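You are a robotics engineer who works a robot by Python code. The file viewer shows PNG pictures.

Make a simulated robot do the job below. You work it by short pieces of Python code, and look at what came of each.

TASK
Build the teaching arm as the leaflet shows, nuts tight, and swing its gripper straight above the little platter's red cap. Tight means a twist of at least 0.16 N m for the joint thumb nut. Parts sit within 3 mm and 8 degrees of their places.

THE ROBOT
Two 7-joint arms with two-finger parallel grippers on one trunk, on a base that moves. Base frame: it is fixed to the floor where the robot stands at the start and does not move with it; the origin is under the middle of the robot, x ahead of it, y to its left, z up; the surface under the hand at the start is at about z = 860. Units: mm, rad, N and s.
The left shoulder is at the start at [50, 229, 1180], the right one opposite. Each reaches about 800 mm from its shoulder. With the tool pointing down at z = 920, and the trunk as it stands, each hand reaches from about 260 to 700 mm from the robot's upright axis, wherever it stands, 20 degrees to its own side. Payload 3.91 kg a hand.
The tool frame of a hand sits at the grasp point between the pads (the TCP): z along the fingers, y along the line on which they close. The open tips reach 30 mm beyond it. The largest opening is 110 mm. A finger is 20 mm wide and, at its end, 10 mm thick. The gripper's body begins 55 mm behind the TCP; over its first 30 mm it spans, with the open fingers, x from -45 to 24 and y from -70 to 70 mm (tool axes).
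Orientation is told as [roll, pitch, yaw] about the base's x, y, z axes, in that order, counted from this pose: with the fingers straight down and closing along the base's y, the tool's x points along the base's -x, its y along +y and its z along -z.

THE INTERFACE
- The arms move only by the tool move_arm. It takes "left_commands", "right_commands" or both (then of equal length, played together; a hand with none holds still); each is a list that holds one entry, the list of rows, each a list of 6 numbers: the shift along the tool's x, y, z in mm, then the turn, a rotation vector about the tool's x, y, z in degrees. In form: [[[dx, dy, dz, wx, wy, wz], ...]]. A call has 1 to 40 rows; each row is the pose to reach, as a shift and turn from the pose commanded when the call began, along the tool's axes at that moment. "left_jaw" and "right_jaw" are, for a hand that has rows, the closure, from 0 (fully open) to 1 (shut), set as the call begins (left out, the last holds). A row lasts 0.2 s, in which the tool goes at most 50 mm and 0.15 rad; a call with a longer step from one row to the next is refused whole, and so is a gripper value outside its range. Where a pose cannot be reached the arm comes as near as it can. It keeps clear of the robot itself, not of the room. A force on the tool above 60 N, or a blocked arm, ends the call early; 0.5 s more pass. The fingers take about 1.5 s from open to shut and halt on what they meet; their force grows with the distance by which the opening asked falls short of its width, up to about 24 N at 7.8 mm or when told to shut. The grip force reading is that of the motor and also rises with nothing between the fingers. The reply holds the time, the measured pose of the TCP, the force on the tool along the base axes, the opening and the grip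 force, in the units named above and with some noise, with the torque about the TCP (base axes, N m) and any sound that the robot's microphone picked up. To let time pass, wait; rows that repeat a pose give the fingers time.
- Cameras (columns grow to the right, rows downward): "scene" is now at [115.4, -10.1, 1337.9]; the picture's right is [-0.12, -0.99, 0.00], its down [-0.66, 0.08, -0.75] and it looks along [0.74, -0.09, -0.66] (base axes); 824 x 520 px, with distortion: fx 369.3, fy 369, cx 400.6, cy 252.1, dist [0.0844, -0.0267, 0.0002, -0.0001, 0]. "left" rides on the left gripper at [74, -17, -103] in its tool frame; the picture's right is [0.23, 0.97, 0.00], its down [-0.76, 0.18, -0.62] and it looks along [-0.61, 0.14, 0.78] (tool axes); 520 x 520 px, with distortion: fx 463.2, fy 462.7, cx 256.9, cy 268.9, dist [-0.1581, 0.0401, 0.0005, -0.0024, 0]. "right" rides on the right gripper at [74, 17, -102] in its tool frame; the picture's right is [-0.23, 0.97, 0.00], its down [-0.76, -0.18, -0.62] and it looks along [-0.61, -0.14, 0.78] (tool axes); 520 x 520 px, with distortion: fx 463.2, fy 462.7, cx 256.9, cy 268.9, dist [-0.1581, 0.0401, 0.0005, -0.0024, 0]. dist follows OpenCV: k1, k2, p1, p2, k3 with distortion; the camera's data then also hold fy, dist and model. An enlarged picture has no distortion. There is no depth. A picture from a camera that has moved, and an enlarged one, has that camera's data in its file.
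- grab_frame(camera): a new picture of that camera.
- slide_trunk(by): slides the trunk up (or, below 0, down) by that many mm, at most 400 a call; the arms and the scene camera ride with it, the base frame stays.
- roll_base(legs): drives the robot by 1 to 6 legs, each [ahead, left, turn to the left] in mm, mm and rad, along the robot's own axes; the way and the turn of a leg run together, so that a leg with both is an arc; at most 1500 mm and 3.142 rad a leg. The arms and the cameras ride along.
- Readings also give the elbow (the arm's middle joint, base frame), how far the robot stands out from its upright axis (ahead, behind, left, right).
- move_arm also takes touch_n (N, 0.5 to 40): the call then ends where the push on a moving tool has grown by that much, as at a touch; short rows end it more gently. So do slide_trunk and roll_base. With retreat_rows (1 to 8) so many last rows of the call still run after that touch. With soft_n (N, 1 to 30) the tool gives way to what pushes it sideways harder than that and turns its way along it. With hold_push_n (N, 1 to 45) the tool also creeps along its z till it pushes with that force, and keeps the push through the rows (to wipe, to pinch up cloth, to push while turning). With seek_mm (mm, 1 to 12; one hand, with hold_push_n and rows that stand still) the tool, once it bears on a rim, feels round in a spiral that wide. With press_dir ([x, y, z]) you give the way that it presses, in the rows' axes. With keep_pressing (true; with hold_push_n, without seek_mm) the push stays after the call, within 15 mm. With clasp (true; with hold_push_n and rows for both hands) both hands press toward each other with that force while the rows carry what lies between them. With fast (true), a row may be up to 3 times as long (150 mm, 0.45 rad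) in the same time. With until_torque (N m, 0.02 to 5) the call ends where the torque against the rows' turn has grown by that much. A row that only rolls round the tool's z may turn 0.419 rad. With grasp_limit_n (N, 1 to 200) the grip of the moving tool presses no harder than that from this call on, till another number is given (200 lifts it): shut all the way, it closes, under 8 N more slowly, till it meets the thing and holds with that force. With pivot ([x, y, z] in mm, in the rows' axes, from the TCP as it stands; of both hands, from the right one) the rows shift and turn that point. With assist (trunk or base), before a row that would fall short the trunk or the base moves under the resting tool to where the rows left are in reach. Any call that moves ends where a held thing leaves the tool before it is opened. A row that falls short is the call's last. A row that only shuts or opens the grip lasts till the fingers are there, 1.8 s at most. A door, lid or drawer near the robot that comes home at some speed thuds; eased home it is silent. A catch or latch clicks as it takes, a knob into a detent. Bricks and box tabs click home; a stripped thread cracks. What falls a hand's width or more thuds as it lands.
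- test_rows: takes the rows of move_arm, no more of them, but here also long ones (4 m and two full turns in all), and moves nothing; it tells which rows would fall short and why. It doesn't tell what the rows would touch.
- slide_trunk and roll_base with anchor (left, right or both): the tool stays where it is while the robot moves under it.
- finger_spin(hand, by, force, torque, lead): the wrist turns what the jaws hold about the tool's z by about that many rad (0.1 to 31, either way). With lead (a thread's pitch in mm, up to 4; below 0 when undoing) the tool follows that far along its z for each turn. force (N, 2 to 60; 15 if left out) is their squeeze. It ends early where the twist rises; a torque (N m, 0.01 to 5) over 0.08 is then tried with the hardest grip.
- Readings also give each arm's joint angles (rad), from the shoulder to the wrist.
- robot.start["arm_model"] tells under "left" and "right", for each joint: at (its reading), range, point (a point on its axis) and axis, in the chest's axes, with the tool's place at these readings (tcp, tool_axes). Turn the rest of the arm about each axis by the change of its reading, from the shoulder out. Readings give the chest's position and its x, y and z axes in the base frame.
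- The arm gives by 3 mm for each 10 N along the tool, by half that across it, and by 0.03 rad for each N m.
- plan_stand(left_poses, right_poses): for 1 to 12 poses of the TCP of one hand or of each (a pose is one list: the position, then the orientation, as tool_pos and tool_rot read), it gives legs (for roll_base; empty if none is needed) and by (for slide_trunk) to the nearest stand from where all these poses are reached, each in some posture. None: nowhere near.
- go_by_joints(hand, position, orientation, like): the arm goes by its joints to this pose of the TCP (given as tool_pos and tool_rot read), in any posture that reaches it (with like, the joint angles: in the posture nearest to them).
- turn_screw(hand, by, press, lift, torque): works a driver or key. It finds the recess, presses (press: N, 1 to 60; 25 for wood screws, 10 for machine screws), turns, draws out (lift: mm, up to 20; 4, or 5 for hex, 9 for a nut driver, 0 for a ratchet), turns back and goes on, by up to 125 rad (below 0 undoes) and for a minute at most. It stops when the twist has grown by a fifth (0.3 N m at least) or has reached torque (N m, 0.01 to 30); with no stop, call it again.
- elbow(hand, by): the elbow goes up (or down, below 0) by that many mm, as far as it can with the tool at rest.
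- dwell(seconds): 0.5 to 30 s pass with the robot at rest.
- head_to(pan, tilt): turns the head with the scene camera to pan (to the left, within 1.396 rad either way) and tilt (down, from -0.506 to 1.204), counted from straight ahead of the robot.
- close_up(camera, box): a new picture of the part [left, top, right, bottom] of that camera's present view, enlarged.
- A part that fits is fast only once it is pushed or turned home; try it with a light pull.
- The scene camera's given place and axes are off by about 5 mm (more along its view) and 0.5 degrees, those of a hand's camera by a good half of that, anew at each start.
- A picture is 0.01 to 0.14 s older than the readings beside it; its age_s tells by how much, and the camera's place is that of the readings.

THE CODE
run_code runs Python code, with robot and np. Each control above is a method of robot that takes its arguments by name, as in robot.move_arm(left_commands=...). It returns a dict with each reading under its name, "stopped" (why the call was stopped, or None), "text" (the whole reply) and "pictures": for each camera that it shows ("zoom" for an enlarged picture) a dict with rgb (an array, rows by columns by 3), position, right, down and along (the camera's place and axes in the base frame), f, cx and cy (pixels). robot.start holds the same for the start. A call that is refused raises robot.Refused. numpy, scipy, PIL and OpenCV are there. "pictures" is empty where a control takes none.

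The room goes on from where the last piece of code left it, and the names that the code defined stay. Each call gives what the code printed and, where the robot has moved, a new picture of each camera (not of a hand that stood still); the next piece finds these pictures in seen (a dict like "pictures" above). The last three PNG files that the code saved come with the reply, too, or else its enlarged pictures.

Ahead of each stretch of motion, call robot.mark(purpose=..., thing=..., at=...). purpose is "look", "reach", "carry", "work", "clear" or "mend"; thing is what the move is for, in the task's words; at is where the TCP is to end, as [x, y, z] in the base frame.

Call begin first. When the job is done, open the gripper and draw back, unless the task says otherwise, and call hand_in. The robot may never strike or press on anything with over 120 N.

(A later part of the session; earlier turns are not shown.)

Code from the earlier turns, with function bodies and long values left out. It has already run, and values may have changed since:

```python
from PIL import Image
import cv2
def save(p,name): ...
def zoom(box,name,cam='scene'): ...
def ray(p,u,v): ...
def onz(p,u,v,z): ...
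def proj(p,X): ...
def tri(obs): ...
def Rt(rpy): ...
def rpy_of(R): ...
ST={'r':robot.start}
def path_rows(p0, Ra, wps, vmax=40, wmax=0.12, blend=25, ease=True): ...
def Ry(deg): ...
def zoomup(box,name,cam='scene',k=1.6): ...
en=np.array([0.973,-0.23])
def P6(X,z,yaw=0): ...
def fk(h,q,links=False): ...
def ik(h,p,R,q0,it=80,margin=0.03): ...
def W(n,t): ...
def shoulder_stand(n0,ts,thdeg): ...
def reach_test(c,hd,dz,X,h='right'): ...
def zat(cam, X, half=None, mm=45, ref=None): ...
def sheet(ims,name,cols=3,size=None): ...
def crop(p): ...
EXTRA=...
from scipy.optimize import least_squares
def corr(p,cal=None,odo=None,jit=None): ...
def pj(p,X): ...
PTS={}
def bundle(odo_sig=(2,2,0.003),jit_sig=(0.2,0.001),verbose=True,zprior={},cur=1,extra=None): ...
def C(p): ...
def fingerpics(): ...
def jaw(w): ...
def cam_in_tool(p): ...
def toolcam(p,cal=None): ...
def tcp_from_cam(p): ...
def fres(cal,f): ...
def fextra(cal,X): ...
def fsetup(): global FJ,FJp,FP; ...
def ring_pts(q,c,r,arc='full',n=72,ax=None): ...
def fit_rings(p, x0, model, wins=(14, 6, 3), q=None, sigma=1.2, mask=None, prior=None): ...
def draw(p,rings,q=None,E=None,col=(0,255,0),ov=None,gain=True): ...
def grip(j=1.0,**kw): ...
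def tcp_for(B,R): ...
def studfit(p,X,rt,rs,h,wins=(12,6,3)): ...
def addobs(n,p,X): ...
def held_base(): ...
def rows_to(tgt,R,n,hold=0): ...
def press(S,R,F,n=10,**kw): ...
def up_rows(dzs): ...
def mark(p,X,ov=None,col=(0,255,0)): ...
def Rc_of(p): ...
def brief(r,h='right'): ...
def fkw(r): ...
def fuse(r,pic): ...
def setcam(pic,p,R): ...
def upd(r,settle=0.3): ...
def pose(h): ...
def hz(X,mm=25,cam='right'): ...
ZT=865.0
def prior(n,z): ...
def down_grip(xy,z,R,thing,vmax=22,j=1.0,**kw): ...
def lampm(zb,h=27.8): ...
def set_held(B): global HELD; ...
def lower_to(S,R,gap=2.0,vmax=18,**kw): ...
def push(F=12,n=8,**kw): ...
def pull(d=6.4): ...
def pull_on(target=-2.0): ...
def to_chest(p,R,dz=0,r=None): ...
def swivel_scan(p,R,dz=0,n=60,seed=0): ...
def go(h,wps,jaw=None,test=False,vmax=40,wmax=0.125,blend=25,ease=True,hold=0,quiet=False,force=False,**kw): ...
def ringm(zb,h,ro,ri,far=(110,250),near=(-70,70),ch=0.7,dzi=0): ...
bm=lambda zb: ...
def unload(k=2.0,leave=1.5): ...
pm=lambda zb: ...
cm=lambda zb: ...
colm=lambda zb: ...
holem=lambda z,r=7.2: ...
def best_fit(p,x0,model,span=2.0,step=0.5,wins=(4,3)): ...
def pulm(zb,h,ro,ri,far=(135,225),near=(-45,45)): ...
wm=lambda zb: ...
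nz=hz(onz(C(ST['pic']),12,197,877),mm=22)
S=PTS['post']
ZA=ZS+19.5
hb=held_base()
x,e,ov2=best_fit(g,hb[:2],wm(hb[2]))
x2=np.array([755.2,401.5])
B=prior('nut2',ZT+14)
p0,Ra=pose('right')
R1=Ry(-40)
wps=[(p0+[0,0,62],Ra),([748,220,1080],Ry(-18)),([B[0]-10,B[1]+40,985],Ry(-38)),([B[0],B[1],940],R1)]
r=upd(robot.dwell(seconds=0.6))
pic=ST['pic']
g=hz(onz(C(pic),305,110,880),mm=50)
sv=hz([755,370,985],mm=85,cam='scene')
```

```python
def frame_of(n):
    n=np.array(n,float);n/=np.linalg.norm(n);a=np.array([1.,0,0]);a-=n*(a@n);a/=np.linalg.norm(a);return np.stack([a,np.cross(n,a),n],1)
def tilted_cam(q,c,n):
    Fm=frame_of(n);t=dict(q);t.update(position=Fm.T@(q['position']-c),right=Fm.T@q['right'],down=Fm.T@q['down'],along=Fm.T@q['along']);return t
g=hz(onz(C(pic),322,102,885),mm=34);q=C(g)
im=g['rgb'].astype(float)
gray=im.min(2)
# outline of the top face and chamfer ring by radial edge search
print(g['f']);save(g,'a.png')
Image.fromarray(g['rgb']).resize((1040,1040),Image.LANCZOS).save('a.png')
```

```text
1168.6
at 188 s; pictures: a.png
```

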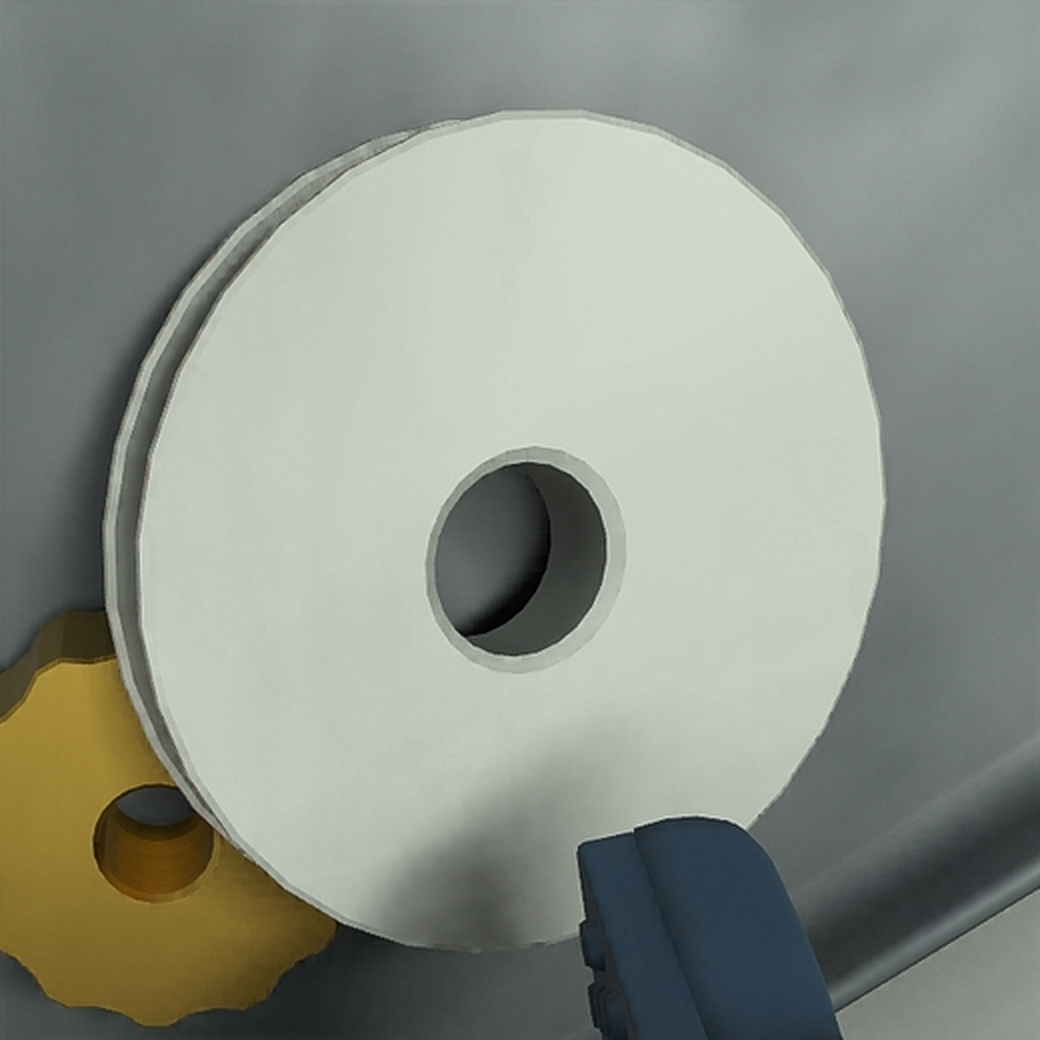

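```python
E={(26.85,-0.7):[(560,110),(670,134),(780,207),(830,277),(880,410),(886,500),(870,625),(820,740),(750,828),(490,952),(400,943),(330,918),(240,845),(160,705),(136,545),(172,378),(220,295),(310,198),(430,128)],
(7.2,0):[(533,447),(590,468),(626,552),(598,635),(520,673),(455,645),(426,568),(455,493)],
(6.3,-0.9):[(528,462),(580,482),(607,548),(580,625),(513,656),(455,622),(435,565),(462,500)],
(6.3,-10.6):[(536,484),(551,535),(540,580),(505,622),(470,636)],
(26.85,-10.8):[(330,160),(245,220),(185,290),(135,385),(104,520),(108,615),(140,715),(180,785)]}
def res(x):
    c=x[:3];n=np.array([x[3],x[4],1.]);n/=np.linalg.norm(n);R=[]
    for (r_,dz),pts in E.items():
        for u,v in pts:
            o,d=ray(q,u/2,v/2);cc=c+n*dz;t=((cc-o)@n)/(d@n);R.append(np.linalg.norm(o+t*d-cc)-r_)
    return R
c0=onz(q,263,280,885)
s=least_squares(res,[*c0,0,0.3],loss='soft_l1',f_scale=0.2);cP=s.x[:3];nP=np.array([s.x[3],s.x[4],1.]);nP/=np.linalg.norm(nP)
print(cP,nP,np.degrees(np.arccos(nP[2])),np.abs(s.fun).mean())
tilt=np.arccos(nP[2]);print('lowest point',cP[2]-11.5*nP[2]-26.85*np.sin(tilt))
N2c=onz(q,158/2,844/2,879);print('nut',N2c,'n',cP[:2]@en)
```

```text
[ 794.02 -160.42  885.1 ] [0.07 0.32 0.95] 18.924268644495367 0.1143006838414775
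lowest point 865.5159649007832
nut [ 787.8  -194.08  879.  ] n 809.4811727293571
at 188 s; pictures: none, as the robot has not moved
```

```python
for u,v in [(500,95),(420,148),(250,262),(200,296)]:
    X=onz(C(pic),u,v,877);print('rim',X,X[:2]@en)
zt_=-nP;yt_=np.cross([0,0,1.],nP);yt_/=np.linalg.norm(yt_)
if yt_[0]<0:yt_=-yt_
RP=np.stack([np.cross(yt_,zt_),yt_,zt_],1);print(RP,np.degrees(rpy_of(RP)))
gp=cP+nP*19.5
robot.mark(purpose='mend',thing='white pulley',at=gp.tolist())
r=go('right',[(cP+nP*58,RP)],jaw=jaw(62),hold=1);print(r['right_joint angles'])
g=hz(cP,mm=55);q=C(g)
def draw3(p,rings,c,n,ov=None):
    return draw(p,[([0,0,dz],r_,'full') for r_,dz in rings],q=tilted_cam(C(p),c,n),ov=ov)
ov=draw3(g,[(26.85,-0.7),(7.2,0)],cP,nP)
# where the finger tips will land
for sg in(-1,1):
    P=np.array([gp+RP@np.array([a,sg*b,30]) for a,b in[(-10,31),(10,31),(10,41),(-10,41)]]);uv=pj(q,P);cv2.polylines(ov,[np.int32(uv)],True,(255,0,0),1)
sheet([ov],'a.png',size=780)
```

```text
rim [ 845.08 -117.78  877.  ] 849.3532828387877
rim [ 836.92 -152.32  877.  ] 849.3541137267941
rim [ 817.02 -238.41  877.  ] 849.790869919379
rim [ 809.87 -270.1   877.  ] 850.1256043279055
[[ 0.21  0.97 -0.07]
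 [ 0.92 -0.23 -0.32]
 [-0.32 -0.   -0.95]] [   0.    -18.92 -103.1 ]
t 190.3 pos [ 798.22 -141.95  938.12] (read [798.4, -141.8, 938.1] ) rpy° [   0.09  -19.13 -103.18] F [-0.1, 0.1, 0.2] mean None T [-0.01, 0.02, 0.0] w 61.7 g 0.0
[0.981, 1.686, -1.508, 1.463, -1.698, 1.29, -0.757]
at 190 s; pictures: scene, right, a.png
```

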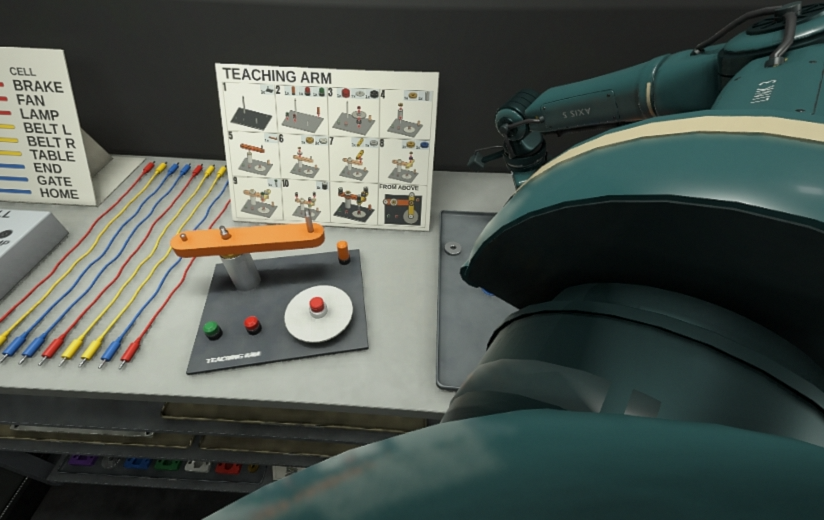

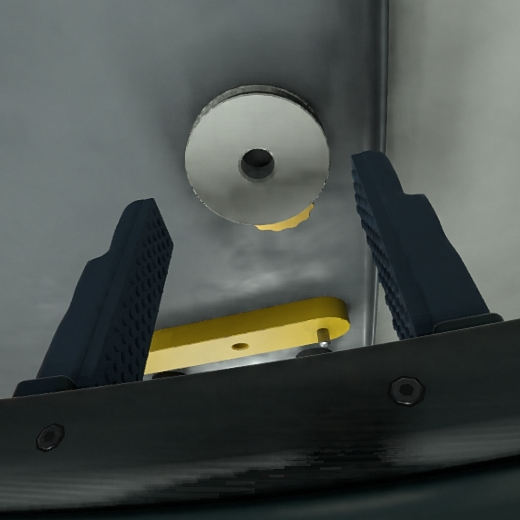

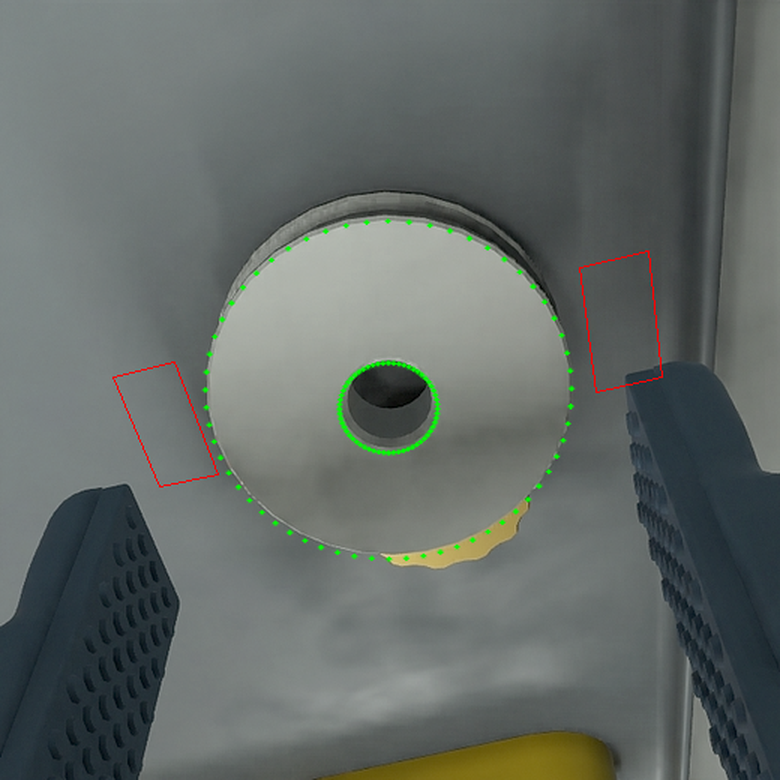

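```python
gp2=gp+RP@np.array([0.6,0,0])
r=go('right',[(gp2,RP)],vmax=5,touch_n=6)
assert not r['stopped']
r=grip()
p0,Ra=pose('right')
g=hz(cP,mm=36);qt=toolcam(g)
def fit_in_hand(g,model,x0,**kw):
    # fit in a frame fixed to the tool, z up = -tool z
    qt=toolcam(g);F_=np.diag([-1.,1,-1]);t=dict(qt);t.update(position=F_@qt['position'],right=F_@qt['right'],down=F_@qt['down'],along=F_@qt['along'])
    return fit_rings(g,x0,model,q=t,**kw)
x,e,ov=fit_in_hand(g,lambda x:pulm(x[2],11.2,26.85,7.2)(x),[0,0,-30.7],wins=(14,7,3));print(x,e)
sheet([ov],'a.png',size=780)
```

```text
t 192.7 pos [ 796.45 -153.97  903.41] (read [796.3, -154.7, 903.6] ) rpy° [   0.01  -18.63 -103.03] F [0.6, 0.4, -0.7] mean None T [0.01, -0.02, 0.01] w 61.7 g 0.1
t 193.7 pos [ 796.4  -154.07  903.51] (read [796.2, -154.8, 903.7] ) rpy° [   0.02  -18.63 -103.04] F [-0.6, -0.2, -0.6] mean [0.03, -0.11, 0.04] T [0.01, 0.03, 0.01] w 52.1 g 23.5
[  0.34   0.02 -31.17] 0.42896252780023175
at 194 s; pictures: scene, right, a.png
```

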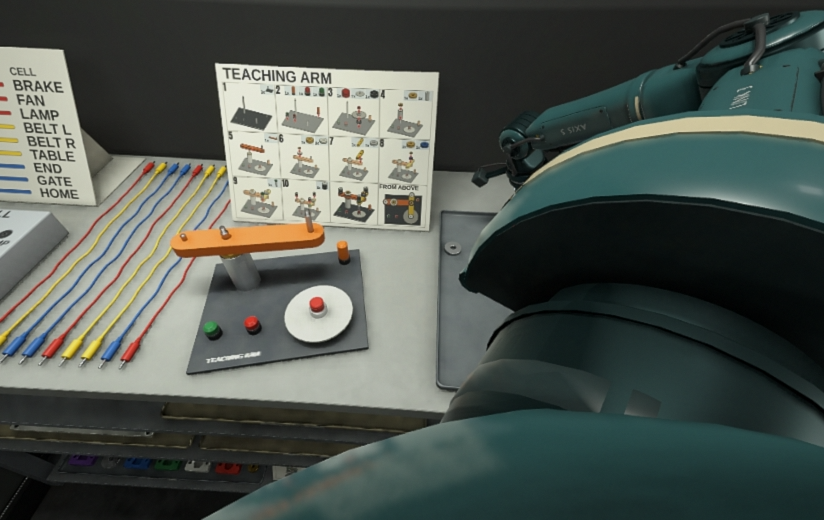

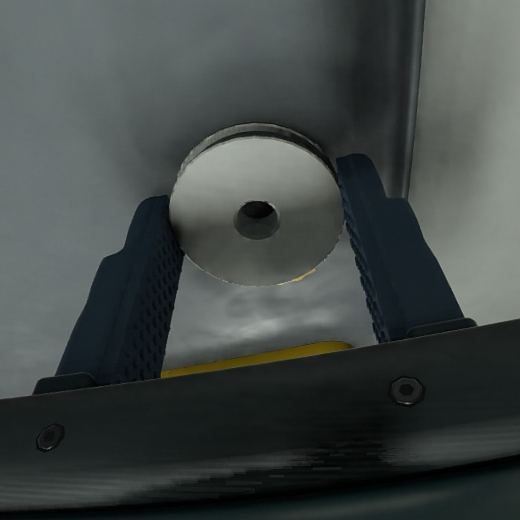

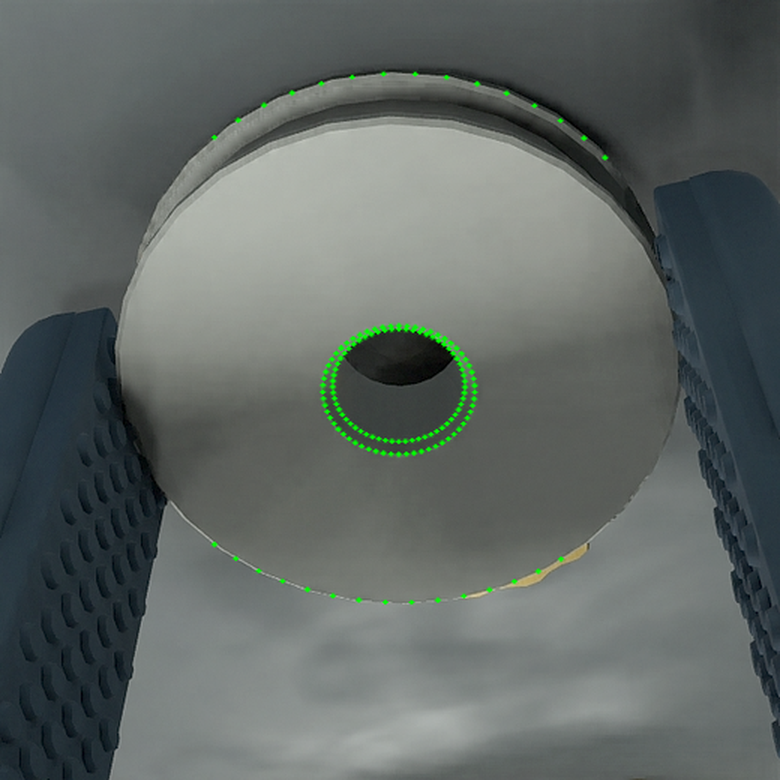

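```python
HELD=np.array([-x[0],x[1],-x[2]]);print(HELD)
S=PTS['post'];R1=Ry(-40);p0,Ra=pose('right')
hov=tcp_for(S+[0,0,20],R1)
robot.mark(purpose='mend',thing='white pulley',at=tcp_for([S[0],S[1],ZA],R1).tolist())
wps=[(p0+[0,5,50],Ra),([775,-90,1000],Ry(-90)),([748,170,1088],Ry(-60)),([hov[0]-2,hov[1]-45,1090],Ry(-42)),(hov,R1)]
r=go('right',wps,blend=30,vmax=42,hold=1);hb=held_base();print(r['right_joint angles'],hb)
g=hz(hb+[0,0,4],mm=38);x,e,ov2=best_fit(g,hb[:2],pulm(hb[2],11.2,26.85,7.2));print(x,e)
sv=hz(S+[0,0,15],mm=50,cam='scene')
sheet([ov2,draw(sv,[(hb+[0,0,11.2],7.2,'full'),(hb+[0,0,0.9],26.85,'near'),(S,3,'full')])[:,152:672]],'a.png')
```

```text
[-0.34  0.02 31.17]
t 198.0 pos [ 754.14  401.97 1054.03] (read [753.8, 402.2, 1053.5] ) rpy° [  0.03  -0.25 -39.9 ] F [-0.8, -0.1, 0.5] mean None T [0.01, -0.02, -0.01] w 52.1 g 23.9
[1.382, 0.581, -1.271, 1.237, -1.787, 1.703, -1.089] [ 754.53  401.7  1022.86]
[754.43 401.78] 0.38793873376837607
at 198 s; pictures: scene, right, a.png
```

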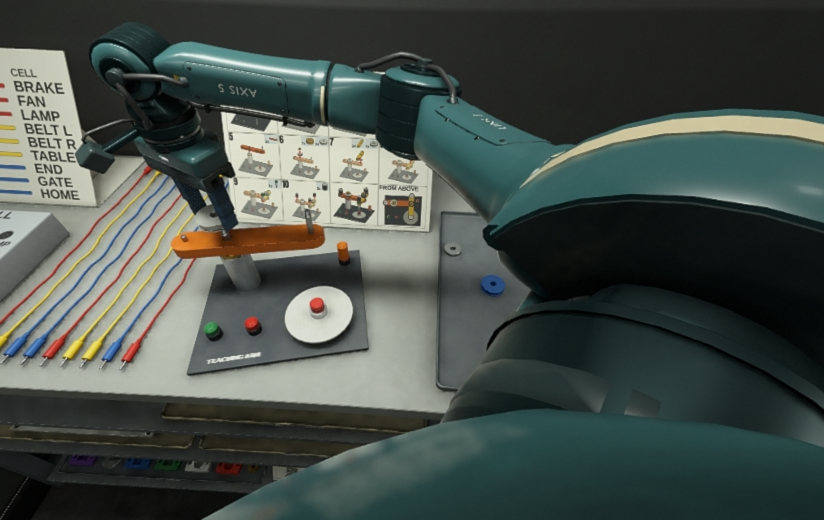

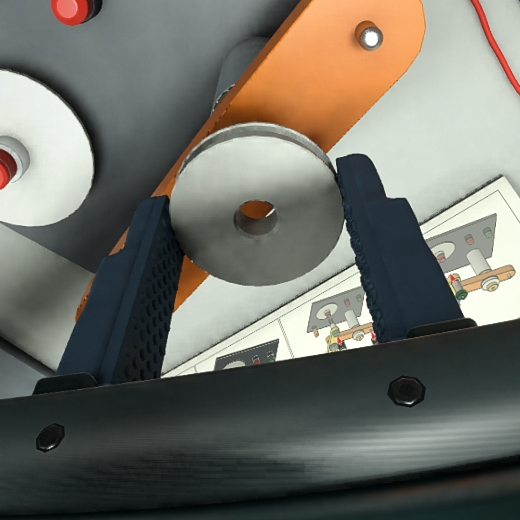

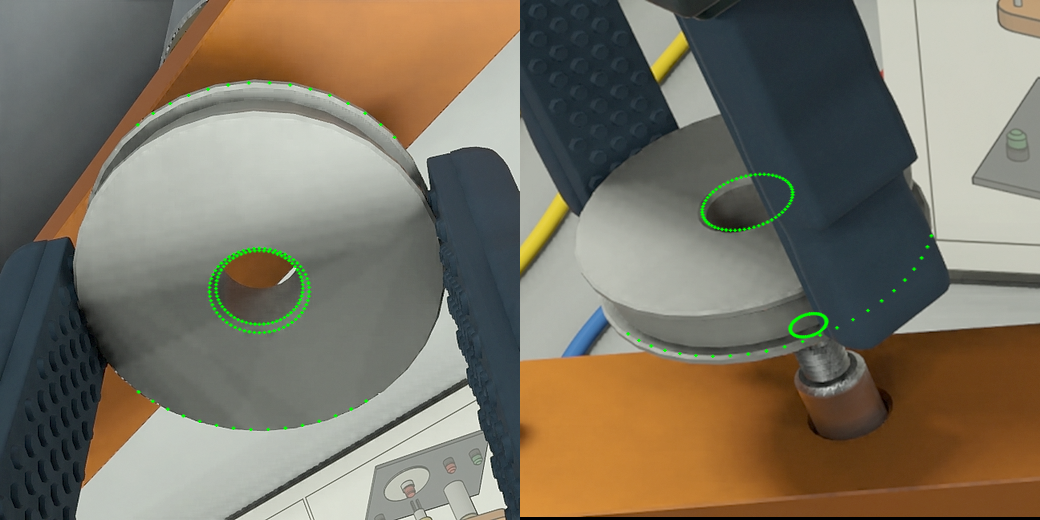

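```python
set_held([x[0],x[1],hb[2]])
x2=np.array([755.4,401.6])
lower_to([*x2,S[2]],R1,gap=3,vmax=14)
r=push(7,12)
assert abs(held_base()[2]-983.7)<2
robot.mark(purpose='clear',thing='white pulley',at=[755,401,1075])
unload(leave=1.0);r=grip(jaw(66))
B=N2c.copy()
p0,Ra=pose('right');R1=Ry(-25)
wps=[(p0+[0,0,62],Ra),([748,220,1080],Ry(-35)),([B[0]-10,B[1]+40,985],Ry(-26)),([B[0],B[1],940],R1)]
robot.mark(purpose='reach',thing='thumb nut',at=[B[0],B[1],899])
r=go('right',wps,blend=22,vmax=44,hold=1);print(r['right_joint angles'])
g=hz(B-[0,0,5],mm=24);sv=hz(S+[0,0,-10],mm=40,cam='scene')
sheet([mark(g,B),crop(sv)],'a.png')
```

```text
held [-0.2   0.02 31.17]
t 199.2 pos [ 755.99  401.25 1040.93] (read [756.1, 400.8, 1041.1] ) rpy° [ -0.04  -0.06 -39.87] F [-0.4, 0.6, -0.9] mean None T [0.01, 0.01, -0.02] w 52.1 g 24.0
t 201.8 pos [ 755.66  401.95 1015.74] (read [755.6, 402.6, 1015.8] ) rpy° [  0.21   0.11 -39.96] F [0.9, 2.3, 7.3] mean [0.26, 0.66, 0.7] T [0.07, 0.1, 0.01] w 52.1 g 23.3
part base [755.86 401.96 984.57]
t 202.4 pos [ 755.2   402.58 1015.92] (read [755.7, 402.7, 1015.9] ) rpy° [  0.    -0.05 -39.88] F [-0.7, 0.5, 0.1] mean None T [0.02, 0.03, 0.01] w 52.1 g 23.9
t 203.0 pos [ 755.11  402.58 1015.85] (read [755.6, 402.7, 1015.8] ) rpy° [ -0.02  -0.12 -39.88] F [0.0, 0.0, 0.3] mean [-0.08, 0.18, 0.64] T [0.01, -0.02, 0.01] w 66.2 g 0.1
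t 207.2 pos [ 783.6  -196.29  938.56] (read [783.6, -195.8, 939.2] ) rpy° [ -0.16   0.28 -25.06] F [0.4, 0.1, -0.3] mean None T [0.03, 0.03, 0.01] w 66.2 g 0.0
[1.094, 1.861, -1.721, 1.367, -1.279, 1.019, -2.555]
at 207 s; pictures: scene, right, a.png
```

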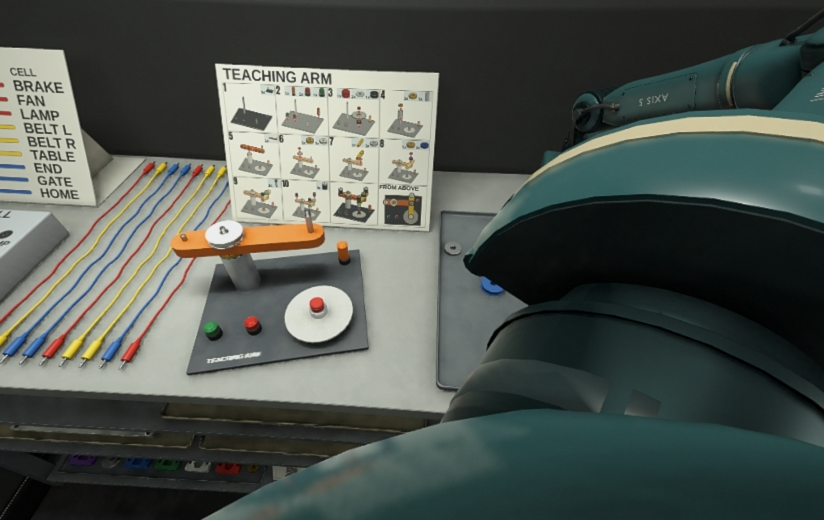

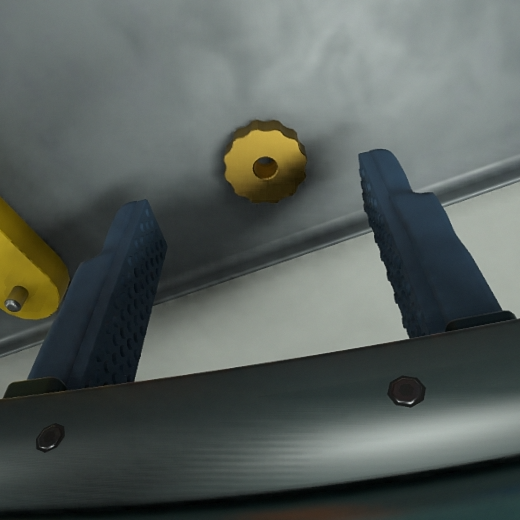

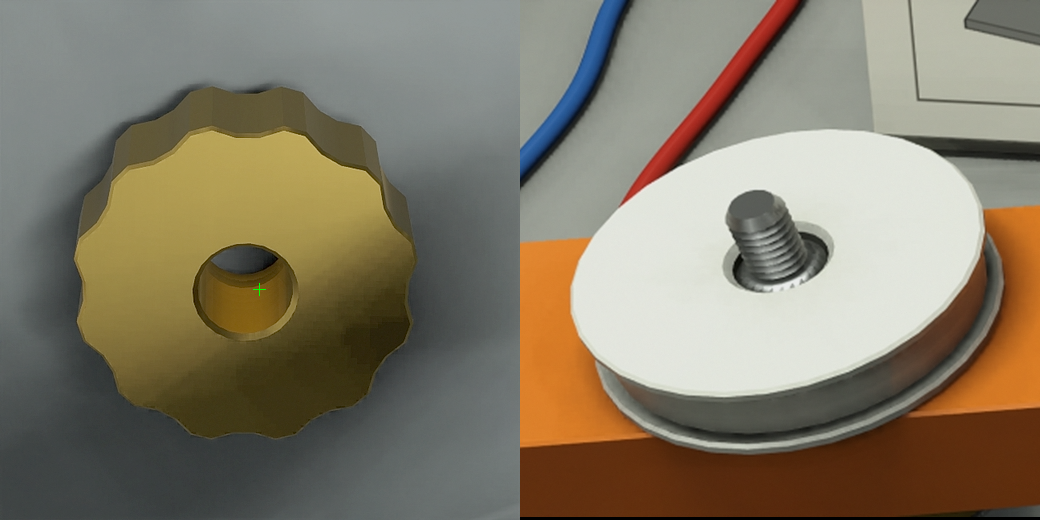

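```python
X,res=tri([(C(nz),120,286),(C(EXTRA['nut2'][0]),*EXTRA['nut2'][1:])]);print(X,res)
zt=X[2]
xn,e,ov=best_fit(g,[*onz(C(g),246,292,zt)[:2],4.9],lambda x:[([x[0],x[1],zt],x[2],'full')],span=1);print(xn,e)
lob=[(76,256),(78,322),(414,255),(412,322),(197,437),(283,438),(122,395),(368,395)]
for u,v in lob:
    d=onz(C(g),u,v,zt-0.5)[:2]-xn[:2];print(round(np.linalg.norm(d),2),round(np.degrees(np.arctan2(d[1],d[0]))%30,1))
# underside of the knurled disc from the near lobes
for u,v in [(205,88),(285,88)]:
    o,d=ray(C(g),u,v);ts=np.linspace(150,200,2000);P=o+ts[:,None]*d;k=np.argmin(abs(np.linalg.norm(P[:,:2]-xn[:2],axis=1)-16)+(P[:,2]<860)*99);print(P[k])
```

```text
[ 787.11 -191.6   880.35] [0.18, 0.18]
[ 786.73 -194.85    4.79] 0.041358180198318814
15.55 9.2
15.64 3.3
15.49 4.2
15.68 9.8
15.94 5.3
15.87 5.3
15.76 4.6
15.89 8.9
[ 772.28 -187.99  871.73]
[ 776.68 -182.4   871.84]
at 207 s; pictures: none, as the robot has not moved
```

```python
HN=15.0
def down_grip(xy,z,R,thing,vmax=22,j=1.0,pre=None,**kw):
    tgt=np.array([xy[0],xy[1],z]);p0,Ra=pose('right')
    robot.mark(purpose='reach',thing=thing,at=tgt.tolist())
    go('right',[(tgt+[0,0,0.6*(p0[2]-z)],R),(tgt,R)],vmax=vmax,quiet=True,jaw=None if pre is None else jaw(pre))
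    if ST['r'].get('stopped'): brief(ST['r']);raise RuntimeError('stopped')
    return grip(j,**kw)
nm=lambda zb:(lambda x:[([x[0],x[1],zb+HN],4.8,'full')])
R1=Ry(-39)
down_grip(xn,ZT+34.3,R1,'thumb nut',vmax=18,pre=50)
g=hz([xn[0],xn[1],ZT+10],mm=24)
x,e,ov1=best_fit(g,xn[:2],nm(ZT),span=3);print(x,e);set_held([*x,ZT])
S=PTS['post'];R1=Ry(25);p0,Ra=pose('right')
hov=tcp_for(S+[0,0,46],R1)
robot.mark(purpose='carry',thing='thumb nut',at=tcp_for(S,R1).tolist())
wps=[(p0+[0,0,70],Ra),([745,130,1088],Ry(-2)),([hov[0]-3,hov[1]-45,1098],Ry(22)),(hov,R1)]
r=go('right',wps,blend=30,vmax=42,hold=1);hb=held_base();print(r['right_joint angles'],hb)
g=hz(hb+[0,0,10],mm=24);x,e,ov2=best_fit(g,hb[:2],nm(hb[2]));print(x,e)
zg=hz(S,mm=16);x2,e2,o2=best_fit(zg,S[:2],lambda x:[([x[0],x[1],S[2]],3.0,'full'),([x[0],x[1],995.3],7.2,(-100,100))],span=3);print('post',x2,e2)
sheet([ov1,ov2,o2],'a.png')
```

```text
t 209.4 pos [ 788.12 -194.19  898.27] (read [788.3, -194.5, 898.5] ) rpy° [ -0.07   0.05 -39.29] F [-0.6, 0.4, -0.8] mean [-0.05, 0.38, -0.03] T [-0.01, 0.0, 0.03] w 30.2 g 23.7
[ 787.19 -193.  ] 0.4205721800159883
held [ 1.44  0.38 33.27]
t 213.8 pos [ 755.26  400.76 1087.78] (read [755.7, 401.2, 1087.1] ) rpy° [ 0.25 -0.4  24.89] F [-0.2, 0.1, -1.2] mean None T [0.01, -0.04, -0.01] w 30.1 g 24.6
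[1.405, 0.583, -1.206, 1.251, -1.794, 1.775, -2.22] [ 753.94  400.72 1054.5 ]
[753.89 400.57] 0.7554825202855713
post [757.05 401.62] 1.3437749759663338
at 214 s; pictures: scene, right, a.png
```

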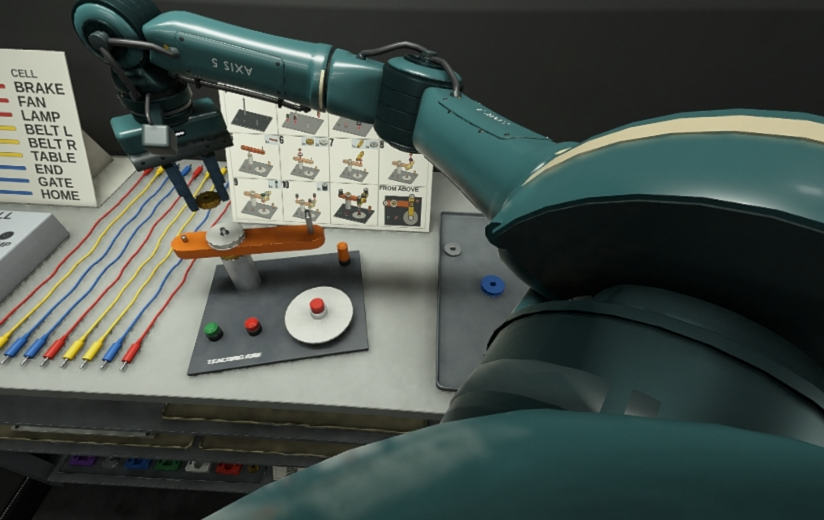

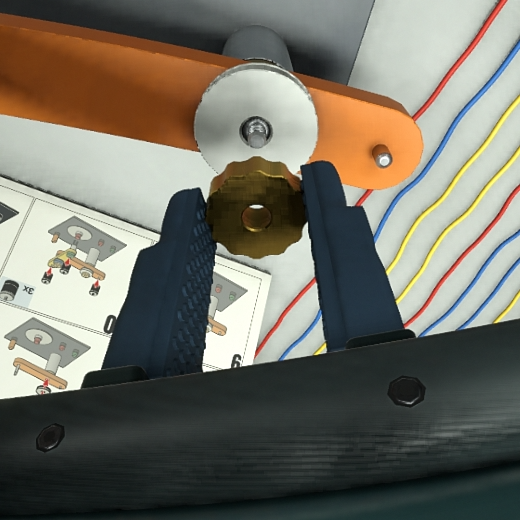

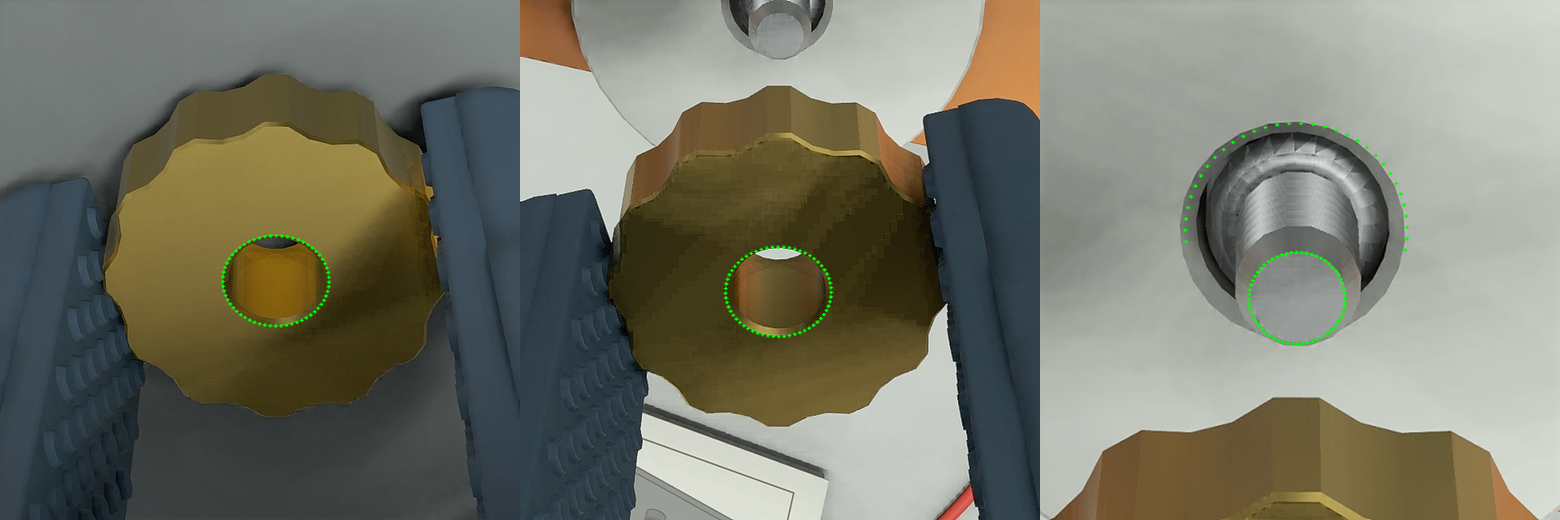

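```python
set_held([x[0],x[1],hb[2]])
sv=hz(S+[0,0,28],mm=45,cam='scene')
xs,e,o1=best_fit(sv,hb[:2],nm(hb[2]),span=4);print('nut by scene',xs,e)
xp,e,o2=best_fit(sv,S[:2],lambda x:[([x[0],x[1],S[2]],3.0,'full')],span=3);print('post by scene',xp,e)
print(tri([(C(g),*pj(C(g),[*x,hb[2]+HN])),(C(sv),*pj(C(sv),[*xs,hb[2]+HN]))]),hb[2]+HN)
print(tri([(C(zg),*pj(C(zg),[*x2,S[2]])),(C(sv),*pj(C(sv),[*xp,S[2]]))]))
sheet([draw(sv,[([*xp,S[2]],3,'full')],ov=o1)],'a.png')
```

```text
held [ 1.55  0.26 33.27]
nut by scene [749.98 399.3 ] 0.3128026521392633
post by scene [755.3  401.63] 0.4621340004010911
(array([ 756.26,  401.5 , 1065.26]), [0.46, 0.46]) 1069.495101016998
(array([ 757.53,  402.13, 1003.98]), [0.42, 0.42])
at 214 s; pictures: a.png
```

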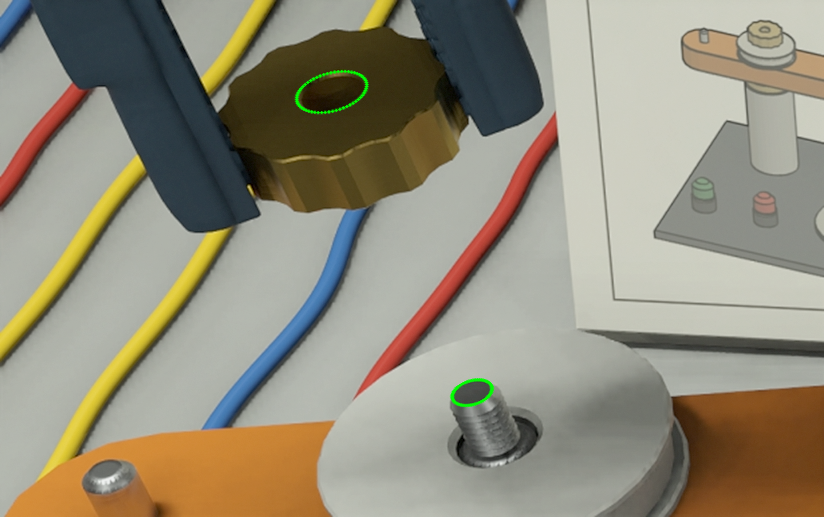

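```python
x2=x+np.array([2.3,1.2])
lower_to([*x2,S[2]+2],R1,gap=4,vmax=16)
hb=held_base();sv=hz(S+[0,0,8],mm=30,cam='scene')
xs,e,o1=best_fit(sv,hb[:2],nm(hb[2]),span=4);print('nut by scene',xs,e,hb)
robot.mark(purpose='work',thing='thumb nut',at=tcp_for(S,R1).tolist())
r=push(5,6)
hb=held_base();g=hz(hb+[0,0,10],mm=24);sv=hz(S+[0,0,5],mm=30,cam='scene')
x,e,ov2=best_fit(g,hb[:2],nm(hb[2]));print(x,e)
xs,e,o2=best_fit(sv,hb[:2],nm(hb[2]),span=4);print('nut by scene',xs,e,hb)
sheet([o1[:,152:672],ov2,o2[:,152:672]],'a.png')
```

```text
t 215.1 pos [ 757.    401.75 1043.82] (read [757.5, 402.1, 1043.6] ) rpy° [-0.12 -0.17 24.96] F [-0.3, -0.3, -0.6] mean None T [-0.01, -0.03, 0.0] w 30.1 g 23.9
nut by scene [753.34 400.52] 0.4905327053742823 [ 755.6   401.31 1010.54]
t 216.5 pos [ 756.03  401.55 1035.38] (read [755.6, 401.6, 1035.6] ) rpy° [-0.09  0.11 25.01] F [-1.6, -0.5, 1.7] mean [-0.68, -0.09, -0.2] T [0.01, -0.03, -0.02] w 30.1 g 24.6
part base [ 754.48  401.06 1002.11]
[754.36 401.15] 0.6972029457718285
nut by scene [752.32 400.34] 0.46918569364021045 [ 754.48  401.06 1002.11]
at 217 s; pictures: scene, right, a.png
```

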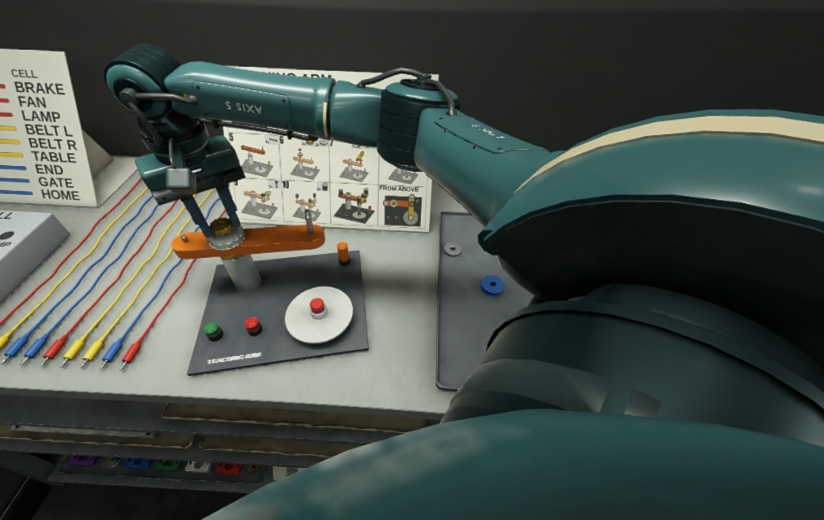

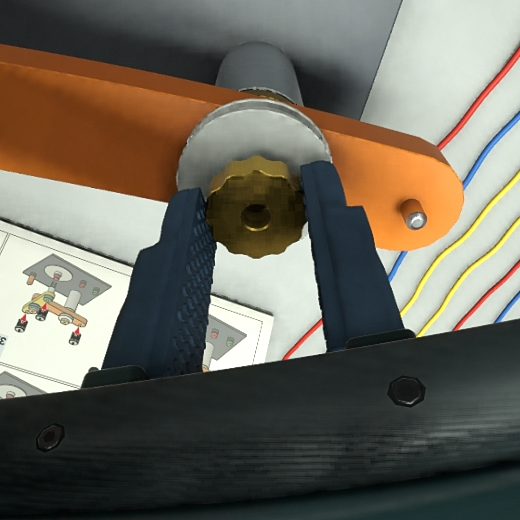

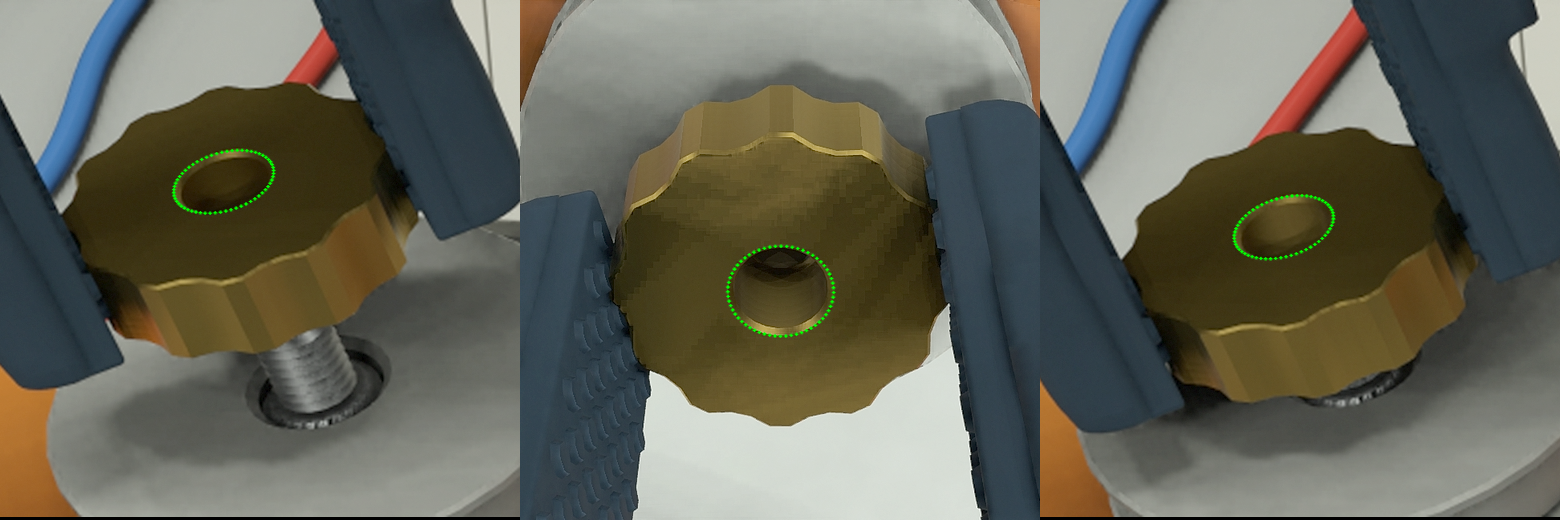

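```python
print([l for l in ST['r']['text'].split('\n') if 'allow' in l])
angs=np.degrees(np.cumsum([0,0,0.1,0.2]+[0.3]*14+[0.2,0.1]))
rows=[[0.,0.,0.,0.,0.,float(a)] for a in angs]
print(robot.test_rows(right_commands=[rows])['text'])
z0=pose('right')[0][2]
try:
    r=upd(robot.move_arm(right_commands=[rows],hold_push_n=5,pivot=[1.0,0.25,0.],until_torque=0.14))
    brief(r);print(r['right_joint angles'],pose('right')[0][2]-z0)
except robot.Refused as ex: print('refused',ex)
sv=hz(S+[0,0,5],mm=30,cam='scene');g=hz(held_base()+[0,0,10],mm=24)
sheet([g['rgb'],crop(sv)],'a.png')
```

```text
["right joints allow a turn about the tool's z of: [5.411, -0.698]"]
every row is in reach
t 221.0 pos [ 757.36  401.78 1034.11] (read [756.9, 401.5, 1033.9] ) rpy° [  0.07   0.11 110.16] F [0.3, -1.7, 3.8] mean None T [-0.02, 0.06, 0.03] w 30.1 g 24.0
[1.14, 0.482, -0.874, 1.22, -2.115, 1.859, 2.48] -1.2643900857081007
at 221 s; pictures: scene, right, a.png
```

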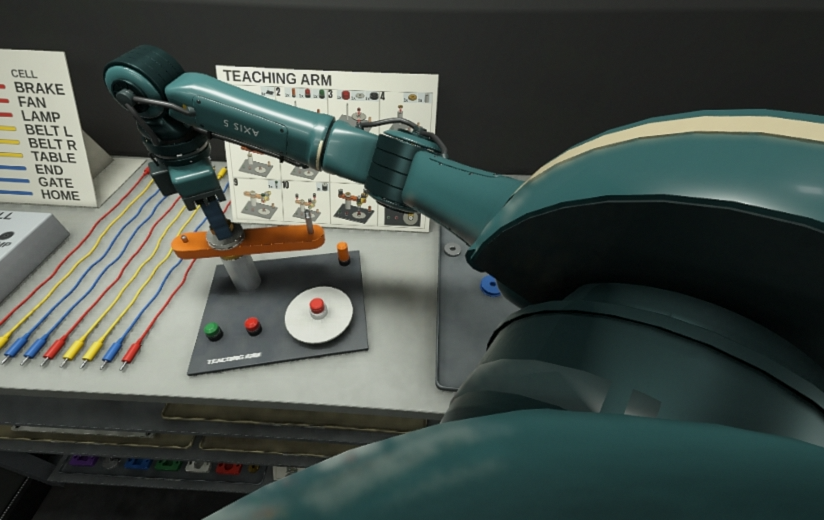

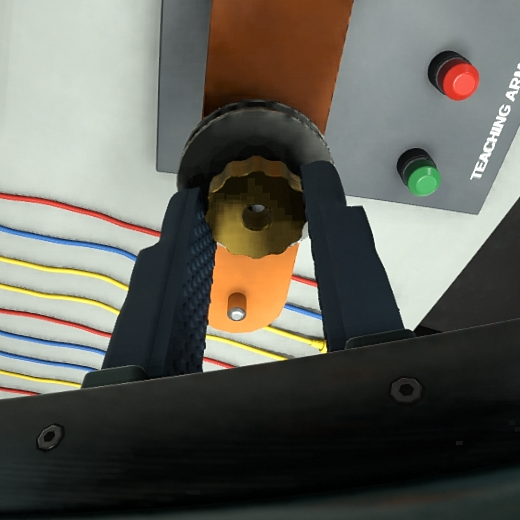

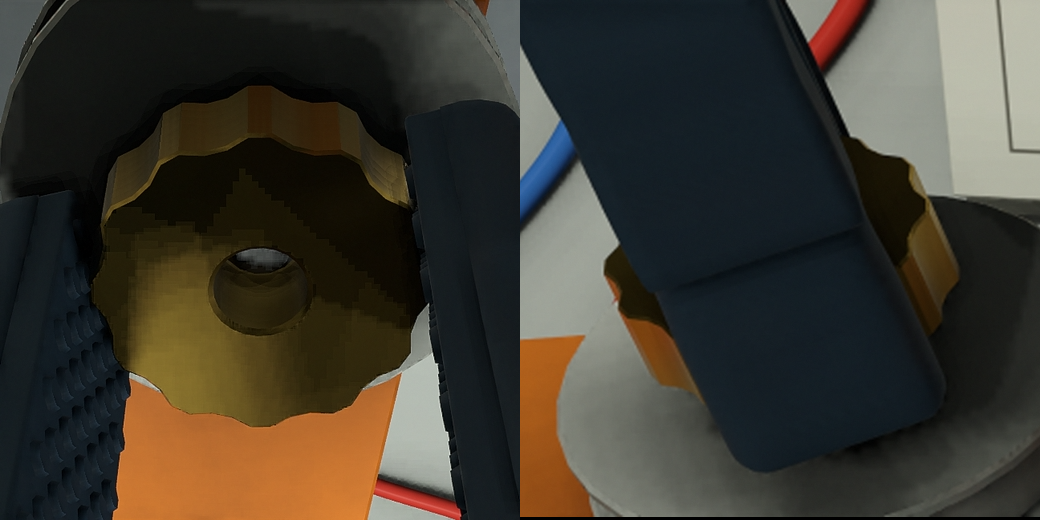

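```python
print(ST['r']['right_elbow'])
robot.mark(purpose='work',thing='thumb nut',at=[755.3,401.6,1029.])
r=upd(robot.finger_spin(hand='right',by=30,force=15,torque=0.24,lead=1.25));brief(r);print(r['right_joint angles'],r['right_elbow'])
sv=hz(S+[0,0,0],mm=30,cam='scene');g=hz([755.3,401.6,1005],mm=30)
sheet([g['rgb'],crop(sv)],'a.png')
```

```text
[650.9, 133.0, 1149.5]
t 288.8 pos [ 757.01  402.05 1030.05] (read [756.4, 402.0, 1030.0] ) rpy° [ 0.16 -0.39 99.53] F [0.0, 0.0, -0.4] mean [0.08, 0.1, -0.01] T [-0.01, -0.01, 0.0] w 47.4 g 0.0
  > fingers rolled: 19.024
  > strokes: 7
[1.257, 0.557, -1.126, 1.225, -1.911, 1.724, 2.724] [666.4, 116.9, 1178.4]
at 289 s; pictures: scene, right, a.png
```

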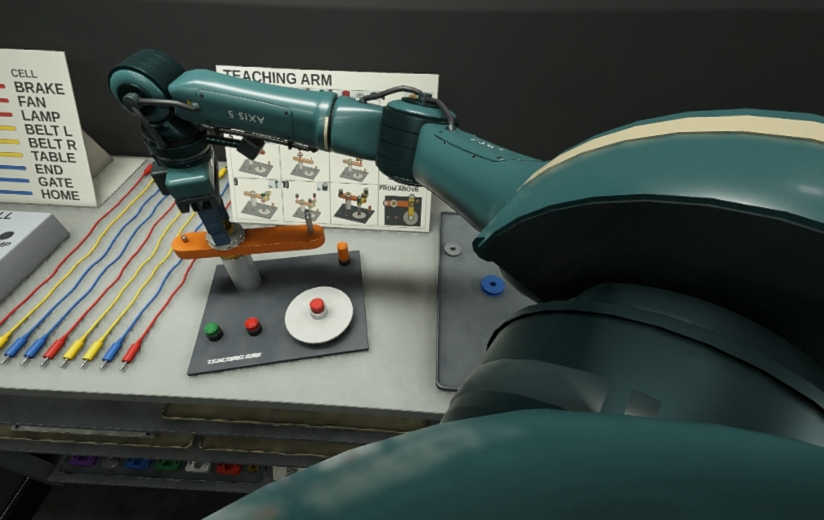

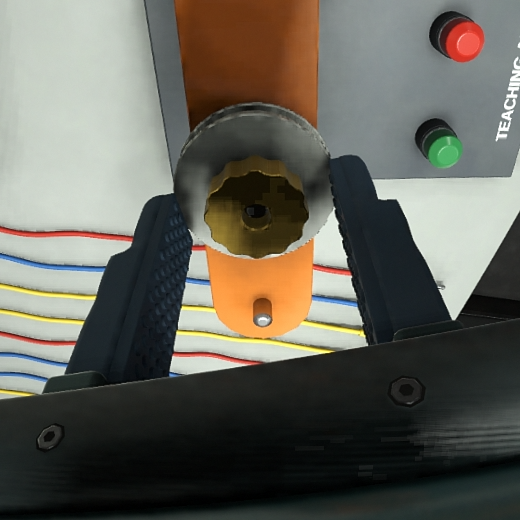

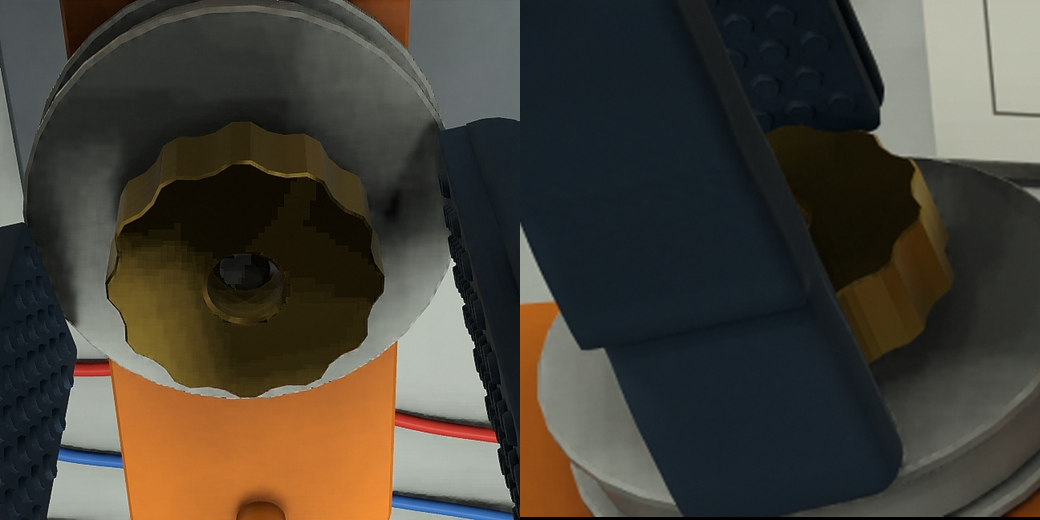

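```python
print(r['text'][-200:])
xp,e,o1=best_fit(g,[756,401.6],lambda x:[([x[0],x[1],995.3-0.6],26.85,(-60,60)),([x[0],x[1],995.3-0.6],26.85,(130,160)),([x[0],x[1],995.3-0.6],26.85,(200,230))],span=3);print(xp,e)
xx,e,o2=best_fit(g,[0,1010.],lambda y:[([xp[0],xp[1],y[1]+y[0]*0],4.8,'full')],span=4);print('nut top',xx[1],e)
r=upd(robot.finger_spin(hand='right',by=18,force=15,torque=0.24,lead=1.25));brief(r);print(r['right_joint angles'],r['right_elbow'])
sv=hz(S+[0,0,0],mm=30,cam='scene');g=hz([755.3,401.6,1005],mm=30)
sheet([o2,g['rgb'],crop(sv)],'a.png')
```

```text
5.0, 587.0, 450.0]
chest position: [179.4, 186.9, 1255.5]
chest axes: [[0.7399, 0.6727, 0.0], [-0.6727, 0.7399, 0.0], [0.0, 0.0, 1.0]]
head pan, tilt: [-0.901, 0.801]
fingers rolled: 19.024
strokes: 7
[757.32 402.15] 0.775864194836396
nut top 1009.0960144433893 1.158339231831371
t 328.5 pos [ 756.18  402.61 1029.88] (read [756.3, 401.8, 1029.8] ) rpy° [  0.09   0.83 -97.01] F [-0.4, 1.0, 0.7] mean [-0.27, 0.08, 0.05] T [0.0, 0.05, -0.01] w 47.3 g 0.0
STOPPED the twist at the wrist rose to the torque asked for
  > fingers rolled: 4.346
  > strokes: 5
  > stopped: the twist at the wrist rose to the torque asked for
[1.36, 0.597, -1.321, 1.239, -1.778, 1.621, -0.096] [666.9, 112.2, 1203.3]
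at 329 s; pictures: scene, right, a.png
```

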